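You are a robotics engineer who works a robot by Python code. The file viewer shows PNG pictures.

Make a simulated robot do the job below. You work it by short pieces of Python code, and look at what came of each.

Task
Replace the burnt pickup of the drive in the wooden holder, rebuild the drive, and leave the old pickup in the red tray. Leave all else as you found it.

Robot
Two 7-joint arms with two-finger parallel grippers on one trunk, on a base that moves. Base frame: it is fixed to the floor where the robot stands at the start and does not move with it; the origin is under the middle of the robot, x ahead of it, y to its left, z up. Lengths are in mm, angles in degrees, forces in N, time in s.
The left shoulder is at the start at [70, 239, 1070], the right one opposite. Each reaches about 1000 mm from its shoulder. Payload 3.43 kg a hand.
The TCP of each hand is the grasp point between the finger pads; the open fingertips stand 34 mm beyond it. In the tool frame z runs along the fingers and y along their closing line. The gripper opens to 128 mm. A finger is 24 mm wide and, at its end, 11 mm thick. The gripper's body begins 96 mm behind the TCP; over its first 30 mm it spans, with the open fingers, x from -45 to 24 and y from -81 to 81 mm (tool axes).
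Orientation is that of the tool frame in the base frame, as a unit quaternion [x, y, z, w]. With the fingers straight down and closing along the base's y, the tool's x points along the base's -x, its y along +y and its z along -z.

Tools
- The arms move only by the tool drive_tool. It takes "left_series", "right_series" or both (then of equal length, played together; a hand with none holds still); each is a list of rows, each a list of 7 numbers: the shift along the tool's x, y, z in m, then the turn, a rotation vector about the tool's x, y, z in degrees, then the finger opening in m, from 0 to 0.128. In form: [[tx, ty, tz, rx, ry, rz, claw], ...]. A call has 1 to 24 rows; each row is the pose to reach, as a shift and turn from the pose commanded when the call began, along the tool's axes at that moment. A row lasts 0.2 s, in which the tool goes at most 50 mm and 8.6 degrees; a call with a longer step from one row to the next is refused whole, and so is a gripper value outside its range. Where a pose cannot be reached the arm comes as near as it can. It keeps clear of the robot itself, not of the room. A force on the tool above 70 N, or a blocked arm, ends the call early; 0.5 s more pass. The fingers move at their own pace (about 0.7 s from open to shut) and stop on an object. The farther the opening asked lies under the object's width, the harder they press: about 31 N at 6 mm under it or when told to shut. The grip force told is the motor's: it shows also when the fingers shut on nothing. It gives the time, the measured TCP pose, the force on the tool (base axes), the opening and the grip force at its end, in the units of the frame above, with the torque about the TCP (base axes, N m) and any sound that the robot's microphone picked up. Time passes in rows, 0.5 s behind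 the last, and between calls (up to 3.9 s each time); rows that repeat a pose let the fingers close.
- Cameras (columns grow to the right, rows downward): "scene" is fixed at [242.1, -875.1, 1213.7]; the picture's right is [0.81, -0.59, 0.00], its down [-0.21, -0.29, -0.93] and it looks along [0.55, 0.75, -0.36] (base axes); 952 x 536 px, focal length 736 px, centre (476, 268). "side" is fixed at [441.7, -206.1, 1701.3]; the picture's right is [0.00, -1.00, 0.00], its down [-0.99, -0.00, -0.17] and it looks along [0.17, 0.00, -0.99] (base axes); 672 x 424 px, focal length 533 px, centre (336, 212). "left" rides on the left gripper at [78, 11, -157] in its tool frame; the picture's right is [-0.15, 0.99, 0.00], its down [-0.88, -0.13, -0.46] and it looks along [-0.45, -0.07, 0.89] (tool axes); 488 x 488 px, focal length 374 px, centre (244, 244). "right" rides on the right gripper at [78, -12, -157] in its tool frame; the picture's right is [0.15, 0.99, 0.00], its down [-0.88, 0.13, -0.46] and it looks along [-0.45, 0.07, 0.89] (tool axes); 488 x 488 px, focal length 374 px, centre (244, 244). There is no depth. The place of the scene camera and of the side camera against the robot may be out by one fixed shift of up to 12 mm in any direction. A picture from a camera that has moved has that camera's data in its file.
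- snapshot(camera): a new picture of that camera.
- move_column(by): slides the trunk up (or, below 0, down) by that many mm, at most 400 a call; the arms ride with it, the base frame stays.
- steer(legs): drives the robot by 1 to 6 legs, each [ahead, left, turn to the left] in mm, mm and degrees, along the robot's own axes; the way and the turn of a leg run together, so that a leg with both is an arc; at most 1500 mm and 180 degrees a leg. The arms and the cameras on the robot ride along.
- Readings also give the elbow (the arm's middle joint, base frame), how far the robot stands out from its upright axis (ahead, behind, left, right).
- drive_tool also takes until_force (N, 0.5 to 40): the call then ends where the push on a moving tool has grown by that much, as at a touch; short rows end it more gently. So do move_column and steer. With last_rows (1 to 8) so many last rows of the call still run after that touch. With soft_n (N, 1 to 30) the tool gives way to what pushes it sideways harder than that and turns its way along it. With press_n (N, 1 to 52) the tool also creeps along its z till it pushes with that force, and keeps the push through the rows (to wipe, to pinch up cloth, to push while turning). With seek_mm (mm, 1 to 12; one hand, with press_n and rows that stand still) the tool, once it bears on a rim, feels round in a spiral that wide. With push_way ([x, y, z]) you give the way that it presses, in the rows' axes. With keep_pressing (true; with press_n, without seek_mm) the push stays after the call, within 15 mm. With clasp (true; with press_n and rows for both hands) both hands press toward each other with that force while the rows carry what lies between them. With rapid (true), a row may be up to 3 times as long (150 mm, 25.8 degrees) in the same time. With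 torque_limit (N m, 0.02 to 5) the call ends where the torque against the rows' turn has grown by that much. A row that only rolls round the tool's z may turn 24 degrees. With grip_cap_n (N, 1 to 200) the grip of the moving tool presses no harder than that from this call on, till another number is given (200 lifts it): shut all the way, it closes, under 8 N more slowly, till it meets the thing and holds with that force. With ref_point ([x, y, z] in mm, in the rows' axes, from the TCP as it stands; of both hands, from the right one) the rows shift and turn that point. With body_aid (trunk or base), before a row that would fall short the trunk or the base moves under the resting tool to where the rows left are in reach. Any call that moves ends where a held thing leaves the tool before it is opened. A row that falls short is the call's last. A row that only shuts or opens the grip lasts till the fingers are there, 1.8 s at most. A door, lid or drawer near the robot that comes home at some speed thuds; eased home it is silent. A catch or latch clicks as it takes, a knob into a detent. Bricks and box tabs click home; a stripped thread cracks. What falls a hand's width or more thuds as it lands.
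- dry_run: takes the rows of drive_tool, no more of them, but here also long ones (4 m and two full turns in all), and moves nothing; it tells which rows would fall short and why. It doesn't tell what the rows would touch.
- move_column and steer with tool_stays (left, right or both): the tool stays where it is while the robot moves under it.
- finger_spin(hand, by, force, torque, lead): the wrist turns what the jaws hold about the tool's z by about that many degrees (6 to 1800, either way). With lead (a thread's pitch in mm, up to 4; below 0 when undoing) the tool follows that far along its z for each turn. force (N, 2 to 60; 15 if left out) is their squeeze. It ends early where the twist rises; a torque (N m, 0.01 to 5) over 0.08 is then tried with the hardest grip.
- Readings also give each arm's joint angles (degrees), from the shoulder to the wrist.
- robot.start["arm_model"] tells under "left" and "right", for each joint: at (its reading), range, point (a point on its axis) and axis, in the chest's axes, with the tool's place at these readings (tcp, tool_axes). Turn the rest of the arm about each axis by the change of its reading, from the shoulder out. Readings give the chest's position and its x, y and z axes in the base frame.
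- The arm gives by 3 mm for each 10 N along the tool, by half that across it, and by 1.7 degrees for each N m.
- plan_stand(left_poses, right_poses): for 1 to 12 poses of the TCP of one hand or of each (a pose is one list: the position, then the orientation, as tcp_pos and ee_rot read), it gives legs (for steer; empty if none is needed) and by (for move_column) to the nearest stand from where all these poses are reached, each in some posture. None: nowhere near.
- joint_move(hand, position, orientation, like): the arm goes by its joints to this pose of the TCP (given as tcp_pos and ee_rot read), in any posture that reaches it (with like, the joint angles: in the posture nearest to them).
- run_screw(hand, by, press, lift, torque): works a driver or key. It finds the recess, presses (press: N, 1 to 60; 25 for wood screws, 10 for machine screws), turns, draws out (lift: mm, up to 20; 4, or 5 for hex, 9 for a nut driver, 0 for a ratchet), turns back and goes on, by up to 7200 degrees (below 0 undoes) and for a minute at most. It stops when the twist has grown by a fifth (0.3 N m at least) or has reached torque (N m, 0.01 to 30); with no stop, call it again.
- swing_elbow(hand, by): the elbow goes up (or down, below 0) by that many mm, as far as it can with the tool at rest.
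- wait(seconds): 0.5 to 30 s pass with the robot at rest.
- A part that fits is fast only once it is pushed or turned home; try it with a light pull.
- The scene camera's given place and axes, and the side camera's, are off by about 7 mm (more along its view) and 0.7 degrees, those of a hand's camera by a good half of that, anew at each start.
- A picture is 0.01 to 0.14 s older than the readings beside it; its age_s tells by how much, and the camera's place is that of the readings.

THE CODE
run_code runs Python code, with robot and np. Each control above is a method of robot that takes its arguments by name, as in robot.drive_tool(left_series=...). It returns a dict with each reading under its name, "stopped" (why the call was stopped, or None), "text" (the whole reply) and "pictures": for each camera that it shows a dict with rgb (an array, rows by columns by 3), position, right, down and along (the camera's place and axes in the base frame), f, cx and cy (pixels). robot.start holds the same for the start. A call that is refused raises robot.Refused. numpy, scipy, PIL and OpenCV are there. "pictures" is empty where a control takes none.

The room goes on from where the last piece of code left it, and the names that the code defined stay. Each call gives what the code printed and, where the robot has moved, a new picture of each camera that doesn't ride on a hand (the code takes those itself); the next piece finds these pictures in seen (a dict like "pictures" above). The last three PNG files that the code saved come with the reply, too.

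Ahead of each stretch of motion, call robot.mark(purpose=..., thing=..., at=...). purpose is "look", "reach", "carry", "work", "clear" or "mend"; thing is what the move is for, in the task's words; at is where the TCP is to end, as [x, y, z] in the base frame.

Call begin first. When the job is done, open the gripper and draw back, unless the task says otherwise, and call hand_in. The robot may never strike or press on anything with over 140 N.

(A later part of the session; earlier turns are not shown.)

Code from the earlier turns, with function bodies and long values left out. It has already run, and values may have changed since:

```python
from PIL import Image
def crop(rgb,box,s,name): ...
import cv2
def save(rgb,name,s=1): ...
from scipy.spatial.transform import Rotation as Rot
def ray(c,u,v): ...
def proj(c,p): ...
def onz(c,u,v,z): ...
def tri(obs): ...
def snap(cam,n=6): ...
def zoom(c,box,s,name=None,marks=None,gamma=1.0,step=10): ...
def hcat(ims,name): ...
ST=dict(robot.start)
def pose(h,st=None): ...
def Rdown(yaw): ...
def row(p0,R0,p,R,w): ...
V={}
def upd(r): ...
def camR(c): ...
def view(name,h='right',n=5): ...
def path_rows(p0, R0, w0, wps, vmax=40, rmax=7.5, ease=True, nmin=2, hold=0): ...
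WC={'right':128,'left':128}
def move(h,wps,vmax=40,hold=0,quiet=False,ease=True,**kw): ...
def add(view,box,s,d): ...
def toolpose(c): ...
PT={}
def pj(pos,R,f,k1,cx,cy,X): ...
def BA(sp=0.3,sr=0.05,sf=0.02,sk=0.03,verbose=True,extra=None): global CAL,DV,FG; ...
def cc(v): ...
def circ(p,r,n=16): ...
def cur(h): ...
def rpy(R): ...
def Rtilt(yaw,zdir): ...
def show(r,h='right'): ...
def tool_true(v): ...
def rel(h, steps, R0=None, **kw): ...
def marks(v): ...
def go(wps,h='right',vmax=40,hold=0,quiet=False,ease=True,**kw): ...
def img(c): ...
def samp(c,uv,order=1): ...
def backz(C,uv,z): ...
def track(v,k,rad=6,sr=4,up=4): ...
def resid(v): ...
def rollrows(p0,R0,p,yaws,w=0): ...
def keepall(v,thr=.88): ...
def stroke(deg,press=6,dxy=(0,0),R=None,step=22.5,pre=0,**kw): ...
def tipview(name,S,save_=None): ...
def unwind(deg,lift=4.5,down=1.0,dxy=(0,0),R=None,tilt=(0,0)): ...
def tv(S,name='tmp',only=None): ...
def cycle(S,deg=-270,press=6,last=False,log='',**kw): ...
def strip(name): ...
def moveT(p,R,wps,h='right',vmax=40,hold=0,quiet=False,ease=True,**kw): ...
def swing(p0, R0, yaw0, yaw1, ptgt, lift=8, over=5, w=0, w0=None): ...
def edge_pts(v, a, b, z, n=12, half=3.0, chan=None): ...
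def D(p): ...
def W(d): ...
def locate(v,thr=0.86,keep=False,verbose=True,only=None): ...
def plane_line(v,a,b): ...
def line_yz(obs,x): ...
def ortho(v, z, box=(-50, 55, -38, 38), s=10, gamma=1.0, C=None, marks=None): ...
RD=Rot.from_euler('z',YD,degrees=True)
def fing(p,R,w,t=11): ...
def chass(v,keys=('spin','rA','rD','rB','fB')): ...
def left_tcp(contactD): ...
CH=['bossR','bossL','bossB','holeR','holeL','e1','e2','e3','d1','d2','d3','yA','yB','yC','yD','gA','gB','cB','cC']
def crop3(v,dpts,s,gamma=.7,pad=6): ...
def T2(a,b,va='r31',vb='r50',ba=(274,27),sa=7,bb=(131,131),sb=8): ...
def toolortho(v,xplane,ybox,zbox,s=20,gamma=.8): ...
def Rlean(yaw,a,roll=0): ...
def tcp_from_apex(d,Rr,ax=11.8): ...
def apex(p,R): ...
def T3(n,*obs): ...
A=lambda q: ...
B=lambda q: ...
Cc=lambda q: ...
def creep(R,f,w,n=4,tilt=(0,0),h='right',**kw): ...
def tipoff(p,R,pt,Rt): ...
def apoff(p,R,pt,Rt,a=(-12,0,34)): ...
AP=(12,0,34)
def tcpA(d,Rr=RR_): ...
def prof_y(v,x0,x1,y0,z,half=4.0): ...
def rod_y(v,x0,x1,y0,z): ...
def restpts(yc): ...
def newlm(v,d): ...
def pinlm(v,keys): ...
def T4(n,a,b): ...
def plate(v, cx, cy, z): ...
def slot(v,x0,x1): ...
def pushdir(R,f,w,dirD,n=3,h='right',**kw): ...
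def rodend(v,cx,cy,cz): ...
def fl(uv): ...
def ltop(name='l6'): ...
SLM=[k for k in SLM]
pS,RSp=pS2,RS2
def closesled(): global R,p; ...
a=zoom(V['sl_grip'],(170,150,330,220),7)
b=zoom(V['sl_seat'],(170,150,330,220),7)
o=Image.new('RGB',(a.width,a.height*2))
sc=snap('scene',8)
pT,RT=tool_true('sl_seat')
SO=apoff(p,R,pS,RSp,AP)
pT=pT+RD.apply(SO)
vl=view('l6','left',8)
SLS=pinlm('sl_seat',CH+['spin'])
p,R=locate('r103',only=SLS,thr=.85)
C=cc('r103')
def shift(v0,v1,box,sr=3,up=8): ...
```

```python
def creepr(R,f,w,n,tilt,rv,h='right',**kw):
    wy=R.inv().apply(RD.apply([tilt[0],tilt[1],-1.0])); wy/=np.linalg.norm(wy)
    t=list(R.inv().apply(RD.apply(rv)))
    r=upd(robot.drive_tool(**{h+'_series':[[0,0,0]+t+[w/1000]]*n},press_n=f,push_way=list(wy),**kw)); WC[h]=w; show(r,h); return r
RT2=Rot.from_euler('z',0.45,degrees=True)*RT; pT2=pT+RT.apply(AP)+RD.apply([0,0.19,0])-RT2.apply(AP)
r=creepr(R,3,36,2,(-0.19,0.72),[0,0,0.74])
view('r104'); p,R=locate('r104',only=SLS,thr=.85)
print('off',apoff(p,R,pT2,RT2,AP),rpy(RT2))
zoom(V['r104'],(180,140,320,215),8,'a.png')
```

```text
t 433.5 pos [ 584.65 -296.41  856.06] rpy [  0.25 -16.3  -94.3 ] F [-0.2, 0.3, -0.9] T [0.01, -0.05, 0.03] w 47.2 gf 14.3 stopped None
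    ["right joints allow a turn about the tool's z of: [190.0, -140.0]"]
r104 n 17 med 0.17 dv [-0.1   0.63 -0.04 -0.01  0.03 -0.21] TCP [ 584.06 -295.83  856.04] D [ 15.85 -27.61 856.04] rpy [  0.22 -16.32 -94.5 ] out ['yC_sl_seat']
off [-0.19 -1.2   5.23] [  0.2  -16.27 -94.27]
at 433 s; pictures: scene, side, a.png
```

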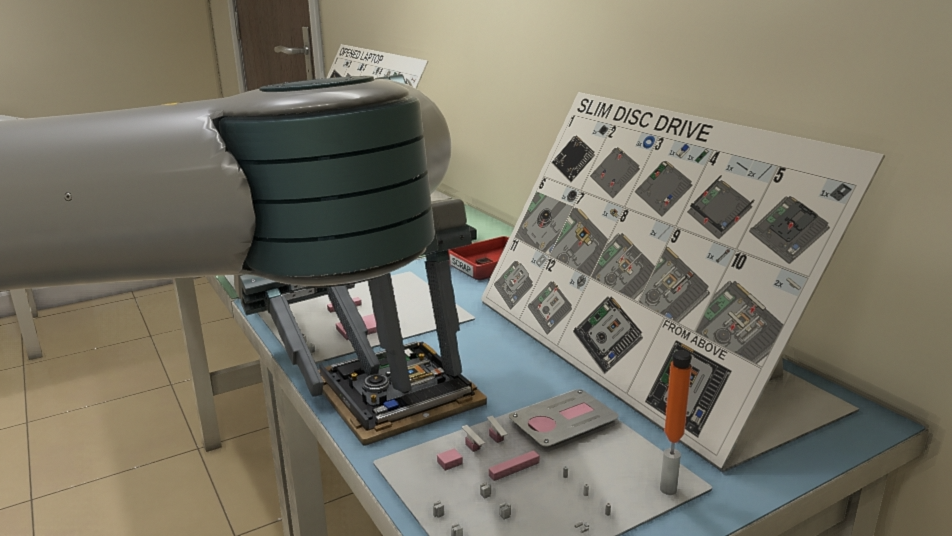

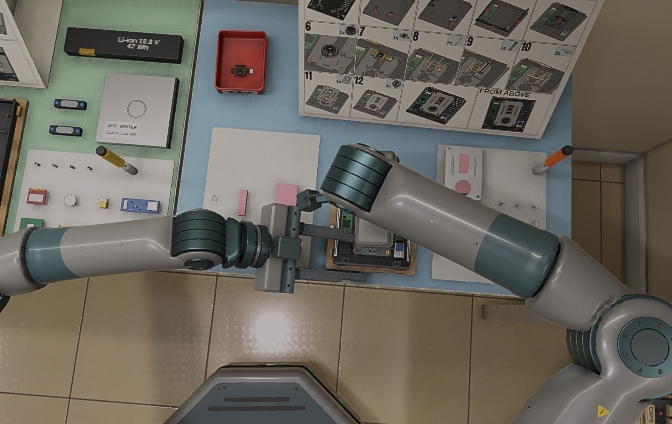

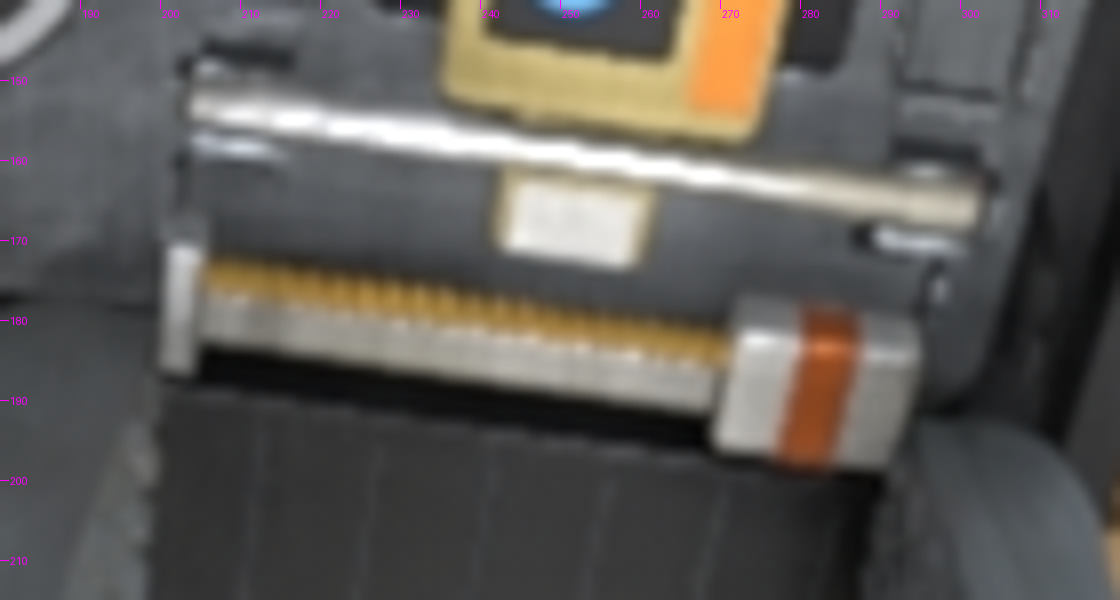

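```python
r=creepr(R,3,36,2,(0.1,0.7),[0,0,0.15])
view('r105'); p,R=locate('r105',only=SLS,thr=.85)
print('off',apoff(p,R,pT2,RT2,AP),rpy(RT2))
zoom(V['r105'],(180,140,320,215),8,'a.png')
```

```text
t 434.2 pos [ 584.58 -295.06  854.21] rpy [  0.28 -16.23 -94.33] F [0.5, -0.4, -0.4] T [-0.03, 0.01, 0.01] w 47.2 gf 15.1 stopped None
    ["right joints allow a turn about the tool's z of: [190.0, -140.0]"]
r105 n 18 med 0.15 dv [ 0.25  0.4   0.22 -0.05  0.04 -0.23] TCP [ 584.26 -294.78  854.54] D [ 15.96 -26.55 854.54] rpy [  0.24 -16.28 -94.55] out []
off [-0.07 -0.12  3.73] [  0.2  -16.27 -94.27]
at 434 s; pictures: scene, side, a.png
```

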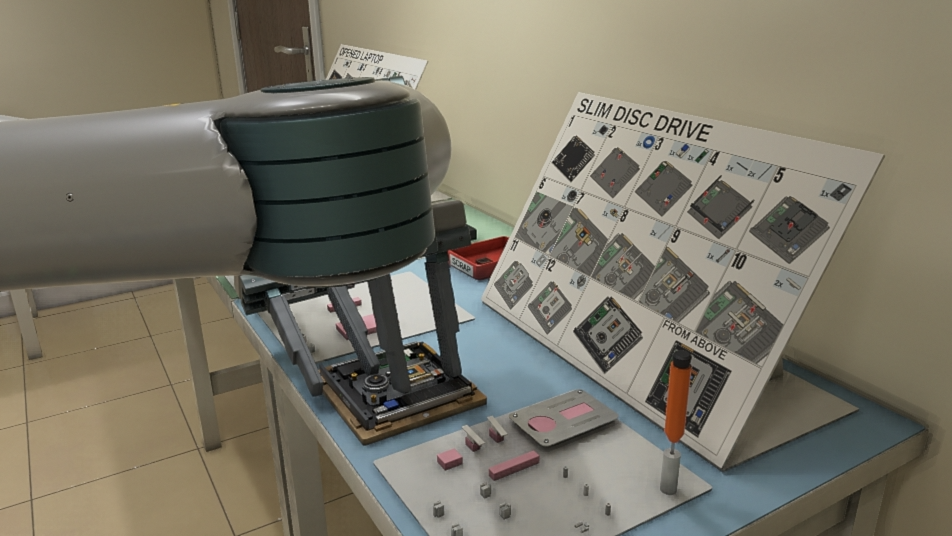

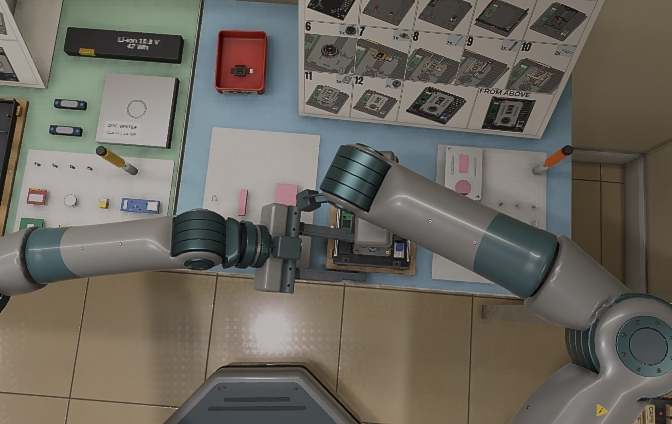

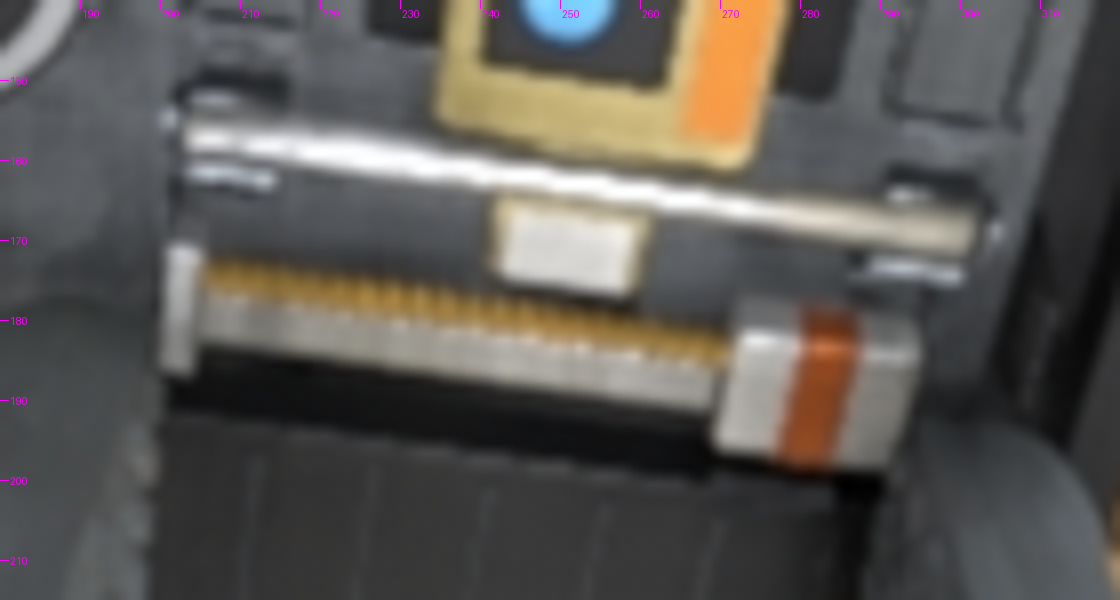

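```python
r=creep(R,4,36,n=5,tilt=(0.02,0.03))
view('r106'); p,R=locate('r106',only=SLS,thr=.85)
print('off',apoff(p,R,pT2,RT2,AP),shift('r103','r106',(272,183,291,195)),shift('r103','r106',(200,171,222,182)))
a=zoom(V['r106'],(180,140,320,215),8); b=zoom(V['sl_seat'],(180,140,320,215),8)
o=Image.new('RGB',(a.width,a.height*2)); o.paste(a,(0,0)); o.paste(b,(0,a.height)); o.save('a.png')
vl=view('l6','left',8); zoom(vl['f32'][::-1,::-1],(60,270,195,335),9,'b.png')
```

```text
t 435.3 pos [ 583.79 -294.9   850.52] rpy [  0.12 -16.39 -94.25] F [-0.3, -2.6, 2.1] T [-0.05, 0.03, 0.05] w 47.2 gf 14.5 stopped None
    ["right joints allow a turn about the tool's z of: [190.0, -140.0]", 'heard: snap']
r106 n 19 med 0.11 dv [ 1.45  0.16 -0.04 -0.03  0.   -0.27] TCP [ 584.66 -294.83  850.56] D [ 16.36 -26.56 850.56] rpy [  0.12 -16.43 -94.52] out []
off [ 0.26 -0.22 -0.26] (np.float64(0.0), np.float64(0.125), 1.0) (np.float64(-0.125), np.float64(0.5), 0.96)
at 435 s; pictures: scene, side, a.png, b.png
```

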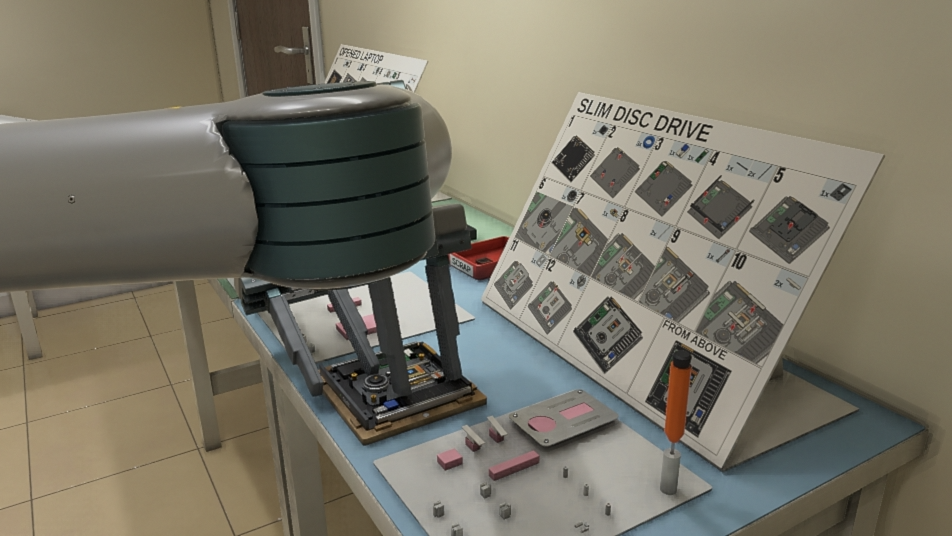

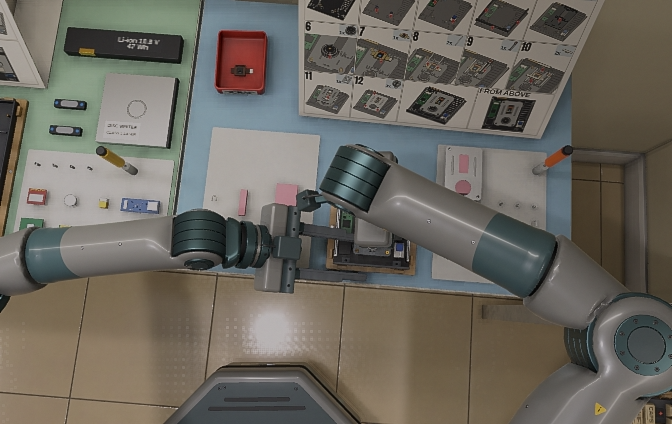

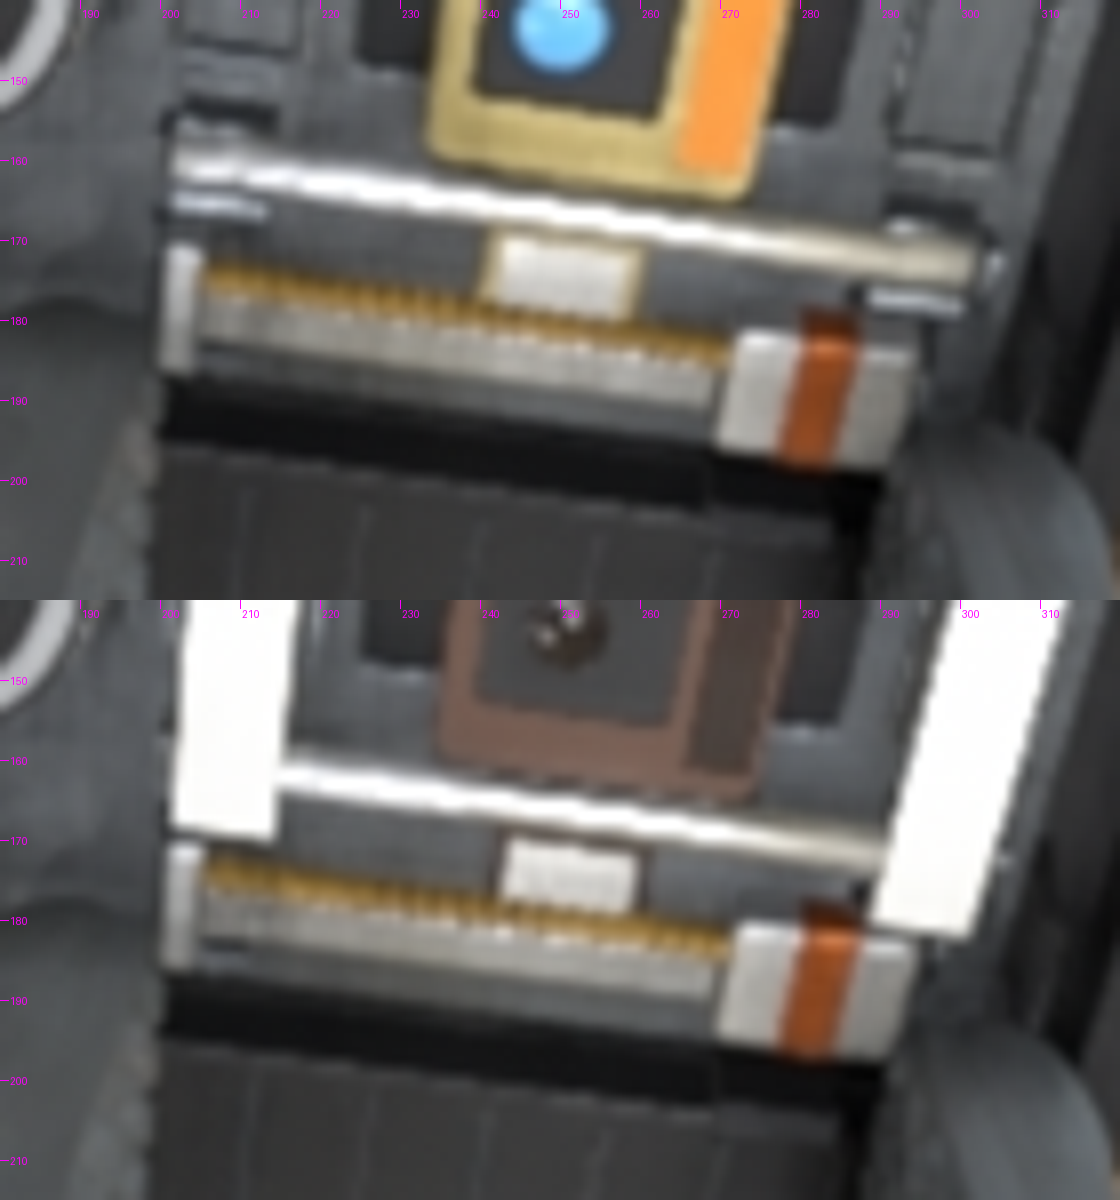

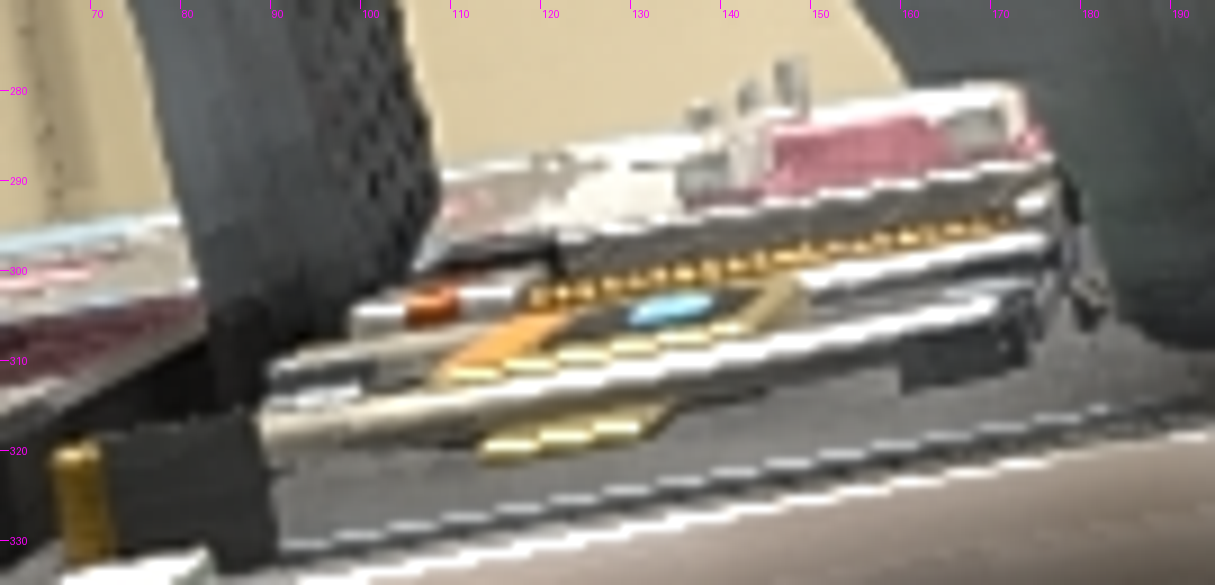

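```python
robot.mark(purpose='work',thing='sled motor',at=[float(x) for x in p])
r=pushdir(R,2,36,[0,0,1],n=4)
view('r107'); p,R=locate('r107',only=SLS,thr=.85)
print('off',apoff(p,R,pT2,RT2,AP),shift('r106','r107',(272,183,291,195)),shift('r106','r107',(200,171,222,182)),shift('r106','r107',(235,135,275,165)))
```

```text
t 436.6 pos [ 584.38 -293.5   854.34] rpy [  0.11 -16.26 -94.25] F [0.4, -0.4, 0.6] T [-0.01, 0.04, -0.01] w 47.2 gf 14.6 stopped None
    ["right joints allow a turn about the tool's z of: [190.0, -140.0]", 'heard: pop']
r107 n 19 med 0.13 dv [ 1.15 -0.38  0.28 -0.02 -0.01 -0.21] TCP [ 585.12 -293.95  854.68] D [ 16.75 -25.65 854.68] rpy [  0.12 -16.28 -94.46] out ['yC_sl_seat']
off [0.65 0.79 3.86] (np.float64(0.0), np.float64(-0.125), 1.0) (np.float64(0.125), np.float64(-0.375), 0.99) (np.float64(-0.75), np.float64(-2.625), 0.99)
at 437 s; pictures: scene, side
```

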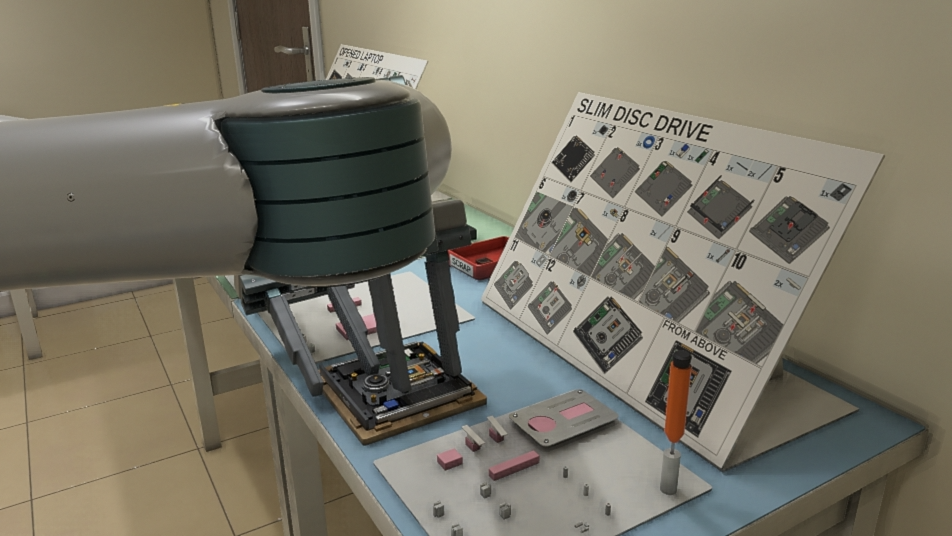

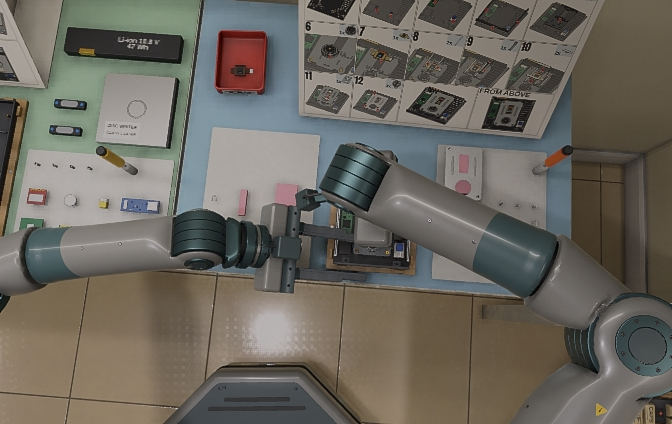

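```python
robot.mark(purpose='mend',thing='sled motor',at=[float(x) for x in pT2])
r=creep(R,3,36,n=2,tilt=(-0.5,-1.05))
view('r108'); p,R=locate('r108',only=SLS,thr=.85)
off=apoff(p,R,pT2,RT2,AP); print('off',off)
```

```text
t 437.4 pos [ 583.91 -294.57  853.14] rpy [  0.25 -16.15 -94.33] F [0.1, 0.6, -0.1] T [-0.01, -0.03, 0.01] w 47.2 gf 14.7 stopped None
    ["right joints allow a turn about the tool's z of: [190.0, -140.0]"]
r108 n 18 med 0.14 dv [ 0.29 -0.69 -0.33 -0.07  0.02 -0.14] TCP [ 583.87 -295.42  852.95] D [ 15.62 -27.21 852.95] rpy [  0.24 -16.22 -94.47] out []
off [-0.41 -0.74  2.14]
at 437 s; pictures: scene, side
```

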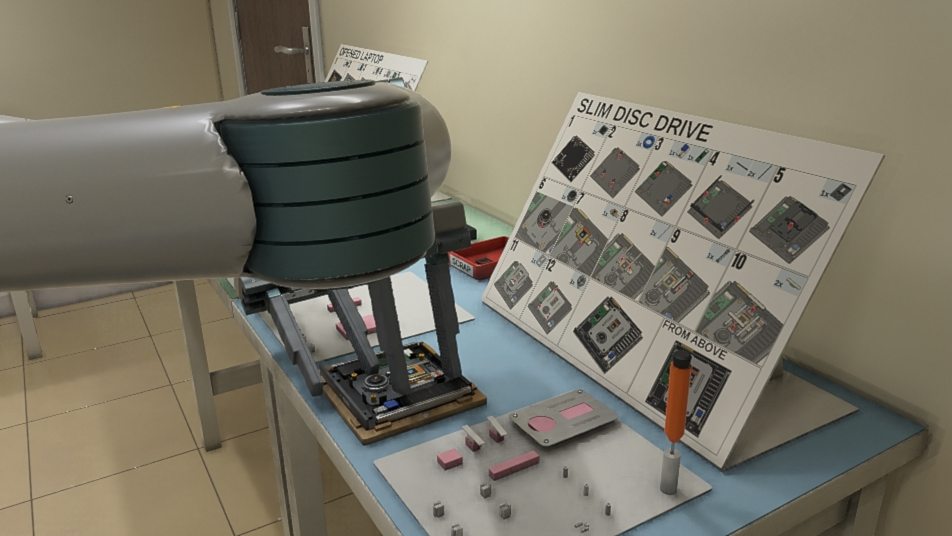

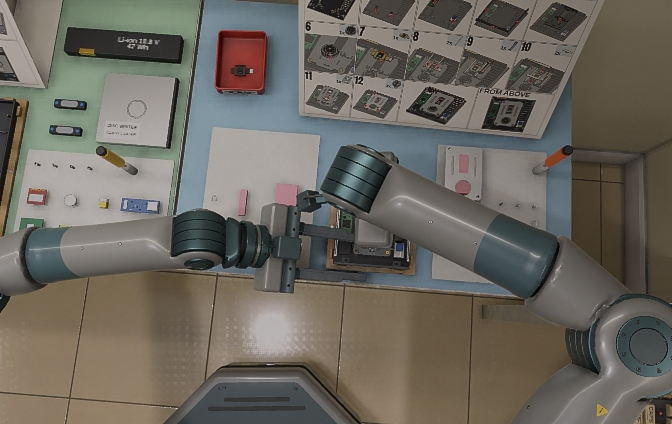

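```python
robot.mark(purpose='work',thing='sled motor',at=[float(x) for x in pT2])
r=creep(R,7,36,n=5,tilt=(0.12,0.1))
view('r109'); p,R=locate('r109',only=SLS,thr=.85)
print('off',apoff(p,R,pT2,RT2,AP),shift('r106','r109',(272,183,291,195)),shift('r106','r109',(200,171,222,182)),shift('r106','r109',(235,135,275,165)))
zoom(V['r109'],(180,140,320,215),8,'a.png')
vl=view('l6','left',8); zoom(vl['f32'][::-1,::-1],(60,270,195,335),9,'b.png')
```

```text
t 438.5 pos [ 584.73 -295.17  849.82] rpy [  0.14 -16.29 -94.22] F [-1.1, -0.2, 8.3] T [0.02, 0.09, -0.02] w 47.2 gf 14.7 stopped None
    ["right joints allow a turn about the tool's z of: [190.0, -140.0]"]
r109 n 18 med 0.08 dv [ 0.13 -0.12  0.58 -0.02  0.01 -0.23] TCP [ 584.35 -295.36  850.44] D [ 16.1  -27.12 850.44] rpy [  0.13 -16.32 -94.45] out ['e1_sl_seat']
off [ 0.   -0.71 -0.37] (np.float64(0.0), np.float64(0.0), 1.0) (np.float64(0.125), np.float64(-0.25), 0.98) (np.float64(0.75), np.float64(-0.75), 1.0)
at 439 s; pictures: scene, side, a.png, b.png
```

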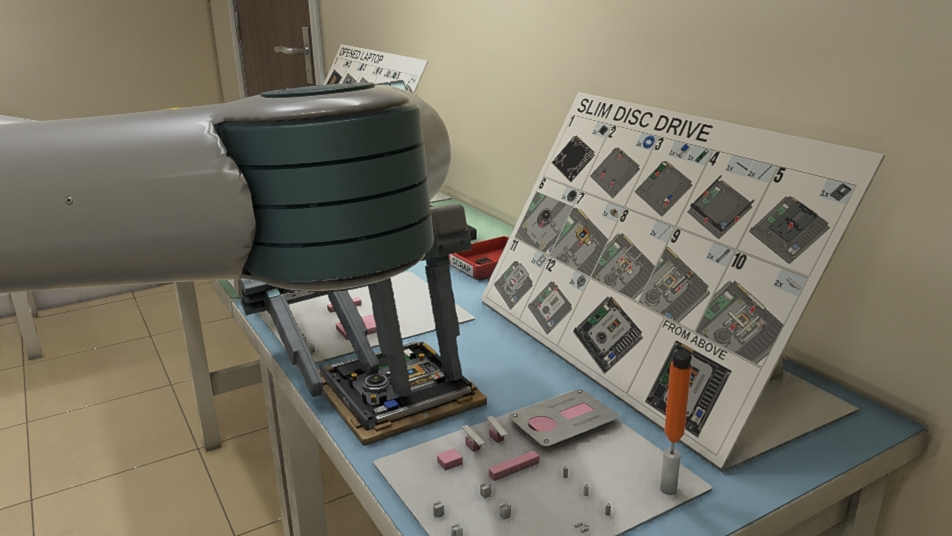

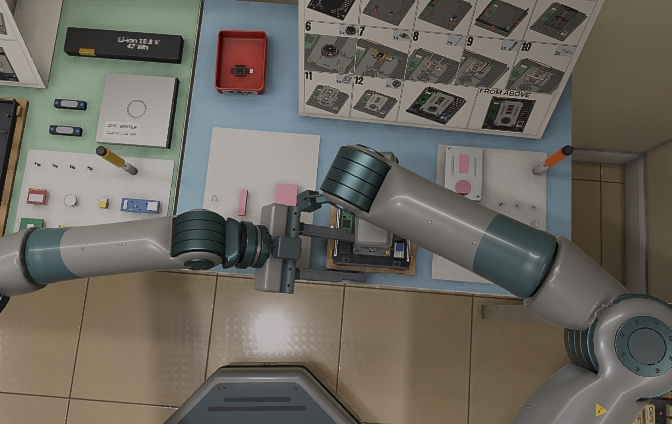

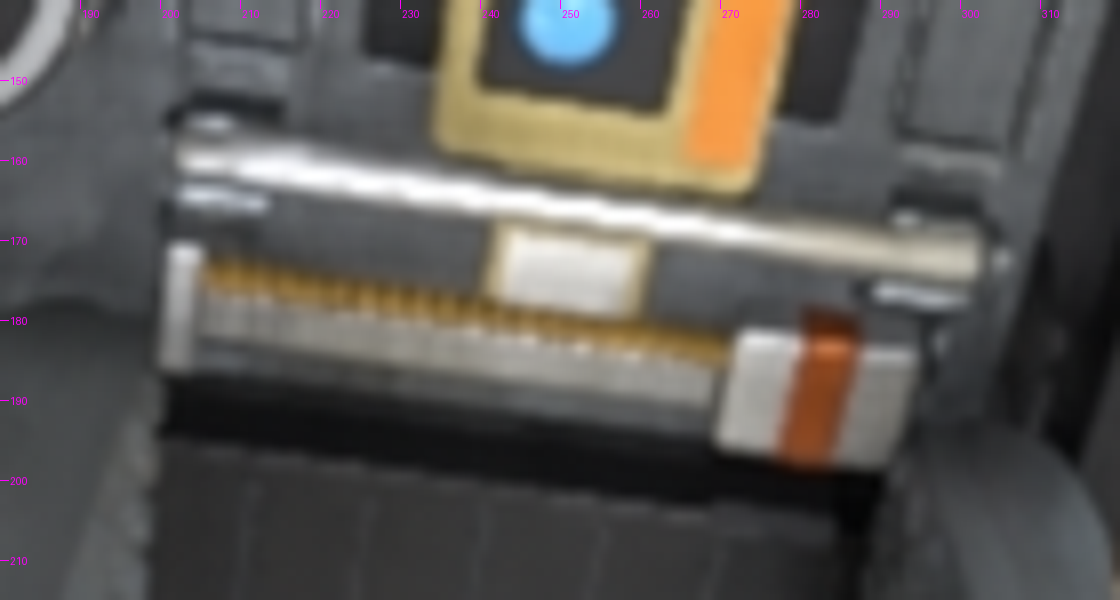

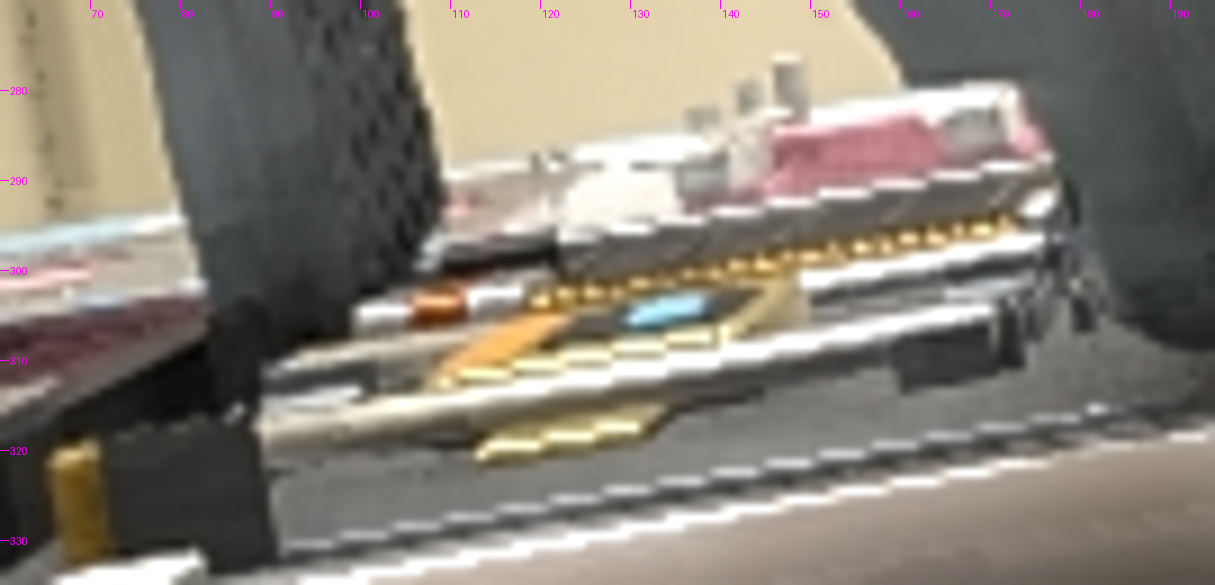

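```python
r=pushdir(R,7,36,[0.15,0.6,-1],n=4)
view('r110'); p,R=locate('r110',only=SLS,thr=.85)
print('off',apoff(p,R,pT2,RT2,AP),shift('r106','r110',(272,183,291,195)),shift('r106','r110',(200,171,222,182)),shift('r106','r110',(235,135,275,165)))
```

```text
t 439.5 pos [ 584.9  -295.11  849.85] rpy [  0.13 -16.31 -94.21] F [-2.3, -1.0, 7.7] T [0.0, 0.1, -0.01] w 47.2 gf 14.3 stopped None
    ["right joints allow a turn about the tool's z of: [190.0, -140.0]"]
r110 n 18 med 0.08 dv [ 0.02 -0.13  0.51 -0.02  0.01 -0.23] TCP [ 584.4  -295.3   850.41] D [ 16.15 -27.05 850.41] rpy [  0.11 -16.33 -94.44] out ['e1_sl_seat']
off [ 0.04 -0.65 -0.4 ] (np.float64(0.0), np.float64(0.0), 1.0) (np.float64(0.125), np.float64(-0.25), 0.98) (np.float64(0.625), np.float64(-0.75), 0.99)
at 440 s; pictures: scene, side
```

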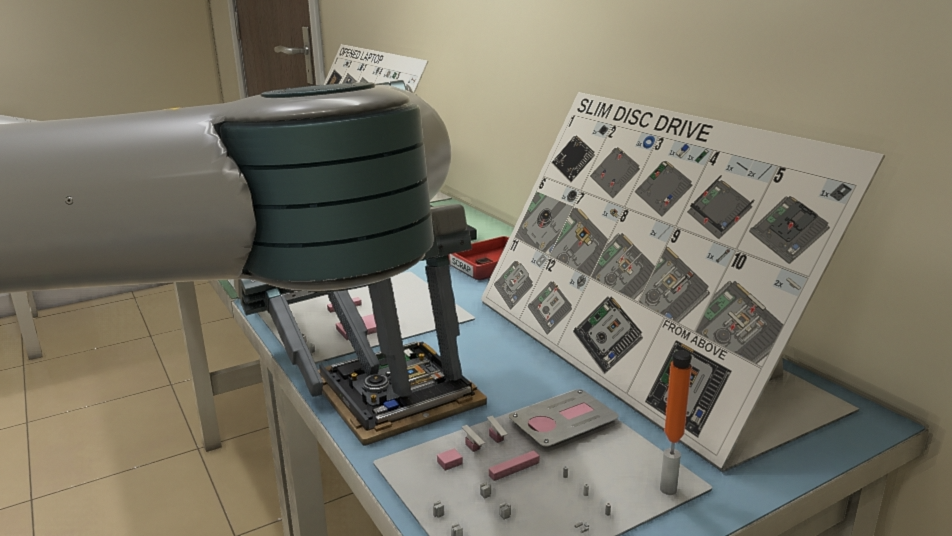

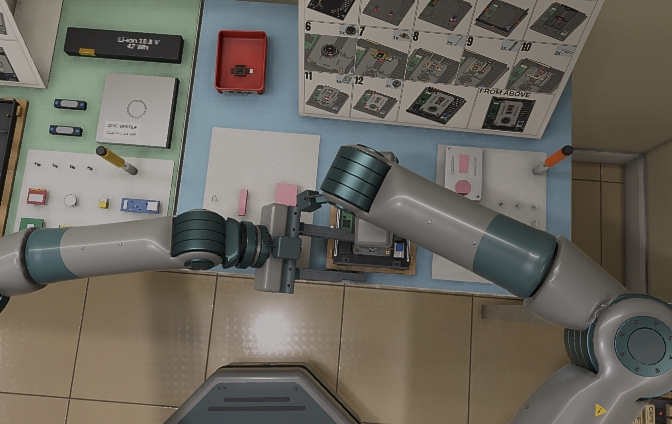

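```python
robot.mark(purpose='mend',thing='sled motor',at=[float(x) for x in pT2+[0,0,5.5]])
st=[([0,0,3],36),([-.1,0,8],36),([-.25,.1,14],36),([-.25,.15,17.5],36),([-.25,.15,17],36),([-.25,.15,13],36),([-.25,.15,9.5],36),([-.25,.15,8.2],36)]
r=rel('right',[(RD.apply(s),w) for s,w in st],R0=R)
view('r111'); p,R=locate('r111',only=SLS,thr=.85)
off=apoff(p,R,pT2,RT2,AP); print('off',off,shift('r106','r111',(272,183,291,195)),shift('r106','r111',(200,171,222,182)))
```

```text
t 441.4 pos [ 583.49 -294.64  856.1 ] rpy [  0.18 -16.18 -94.39] F [0.5, -0.2, -0.9] T [-0.02, -0.01, 0.02] w 47.2 gf 14.4 stopped None
    ["right joints allow a turn about the tool's z of: [190.0, -140.0]"]
r111 n 17 med 0.18 dv [ 0.74  0.04 -0.22 -0.05  0.01 -0.06] TCP [ 584.09 -294.72  855.98] D [ 15.79 -26.5  855.98] rpy [  0.17 -16.24 -94.45] out []
off [-0.28 -0.04  5.17] (np.float64(0.0), np.float64(-0.125), 1.0) (np.float64(0.125), np.float64(-0.625), 0.96)
at 441 s; pictures: scene, side
```

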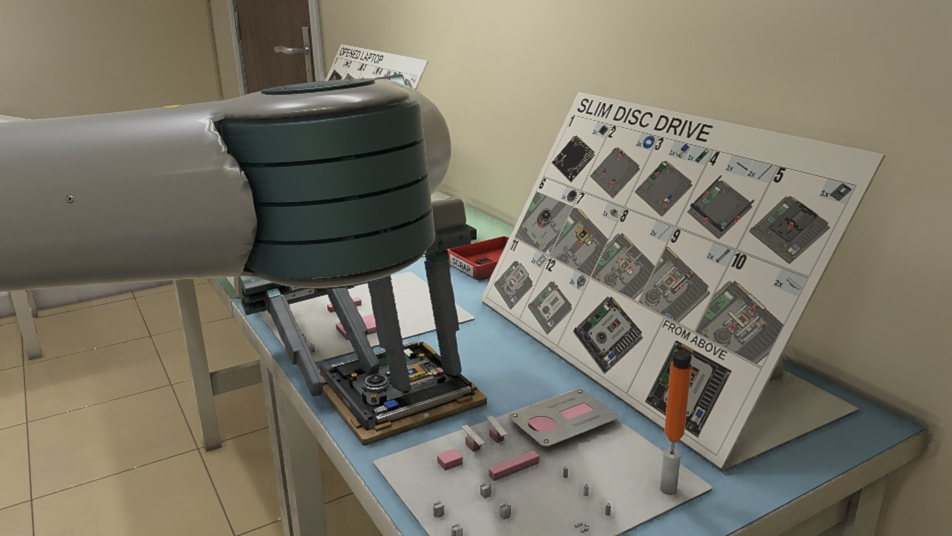

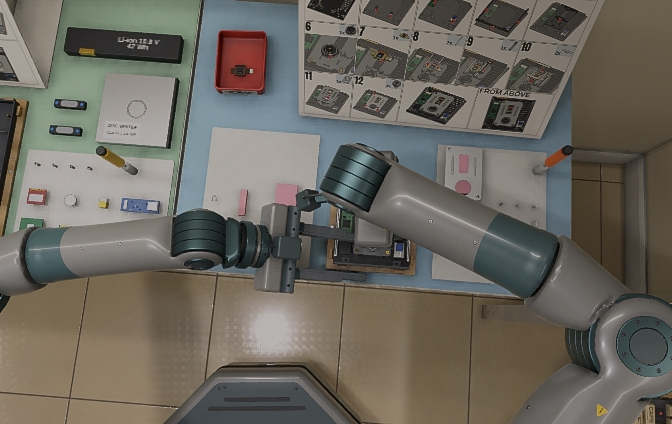

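```python
robot.mark(purpose='work',thing='sled motor',at=[float(x) for x in pT2])
r=creep(R,6,36,n=6,tilt=(0.06,-0.06))
view('r112'); p,R=locate('r112',only=SLS,thr=.85)
print('off',apoff(p,R,pT2,RT2,AP),shift('r106','r112',(272,183,291,195)),shift('r106','r112',(200,171,222,182)),shift('r106','r112',(235,135,275,165)))
```

```text
t 442.8 pos [ 584.55 -295.69  849.45] rpy [  0.23 -16.2  -94.24] F [-1.0, 0.0, 7.0] T [0.01, 0.09, 0.0] w 47.2 gf 14.7 stopped None
    ["right joints allow a turn about the tool's z of: [190.0, -140.0]"]
r112 n 18 med 0.13 dv [ 0.67  0.47  0.91 -0.05  0.03 -0.24] TCP [ 584.67 -295.35  850.48] D [ 16.42 -27.09 850.48] rpy [  0.21 -16.26 -94.47] out ['e1_sl_seat', 'yC_sl_seat']
off [ 0.37 -0.64 -0.33] (np.float64(0.0), np.float64(-0.125), 0.99) (np.float64(0.0), np.float64(-0.25), 0.99) (np.float64(0.0), np.float64(-0.875), 1.0)
at 443 s; pictures: scene, side
```

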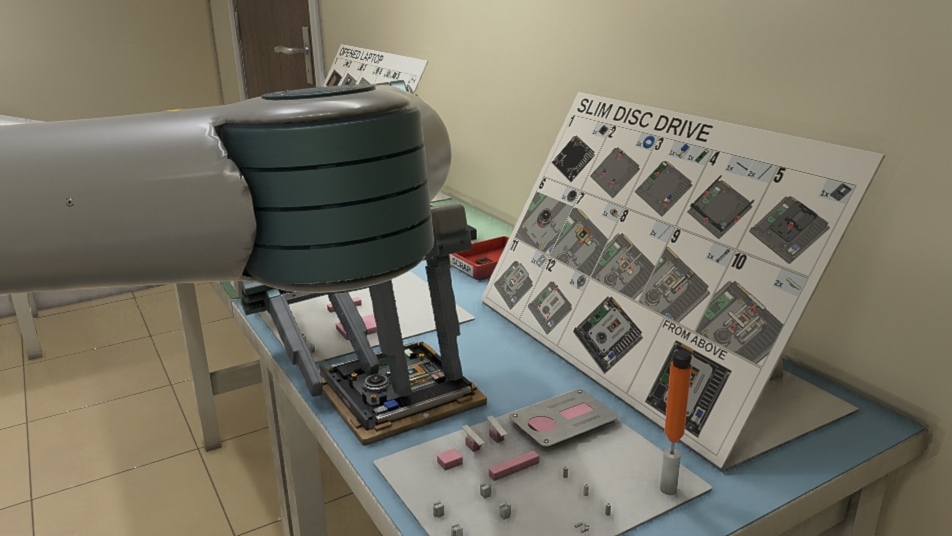

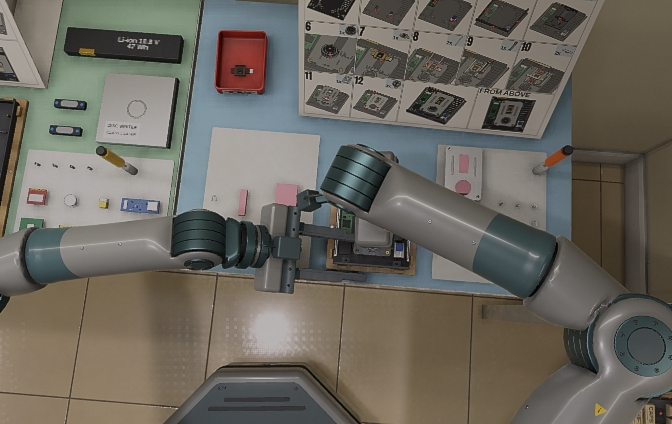

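```python
ims=[ortho(v,816.5,box=(-14,46,-33,-10),s=18,gamma=.7) for v in ['sl_seat','r106','r109','r112']]
hcat(ims,'a.png')
ims=[ortho(v,814.5,box=(-14,46,-33,-10),s=18,gamma=.7) for v in ['r58','r59','r68','r79']]
hcat(ims,'b.png')
vl=view('l6','left',8); zoom(vl['f32'][::-1,::-1],(85,280,195,325),12,'c.png')
```

```text
at 443 s; pictures: a.png, b.png, c.png
```

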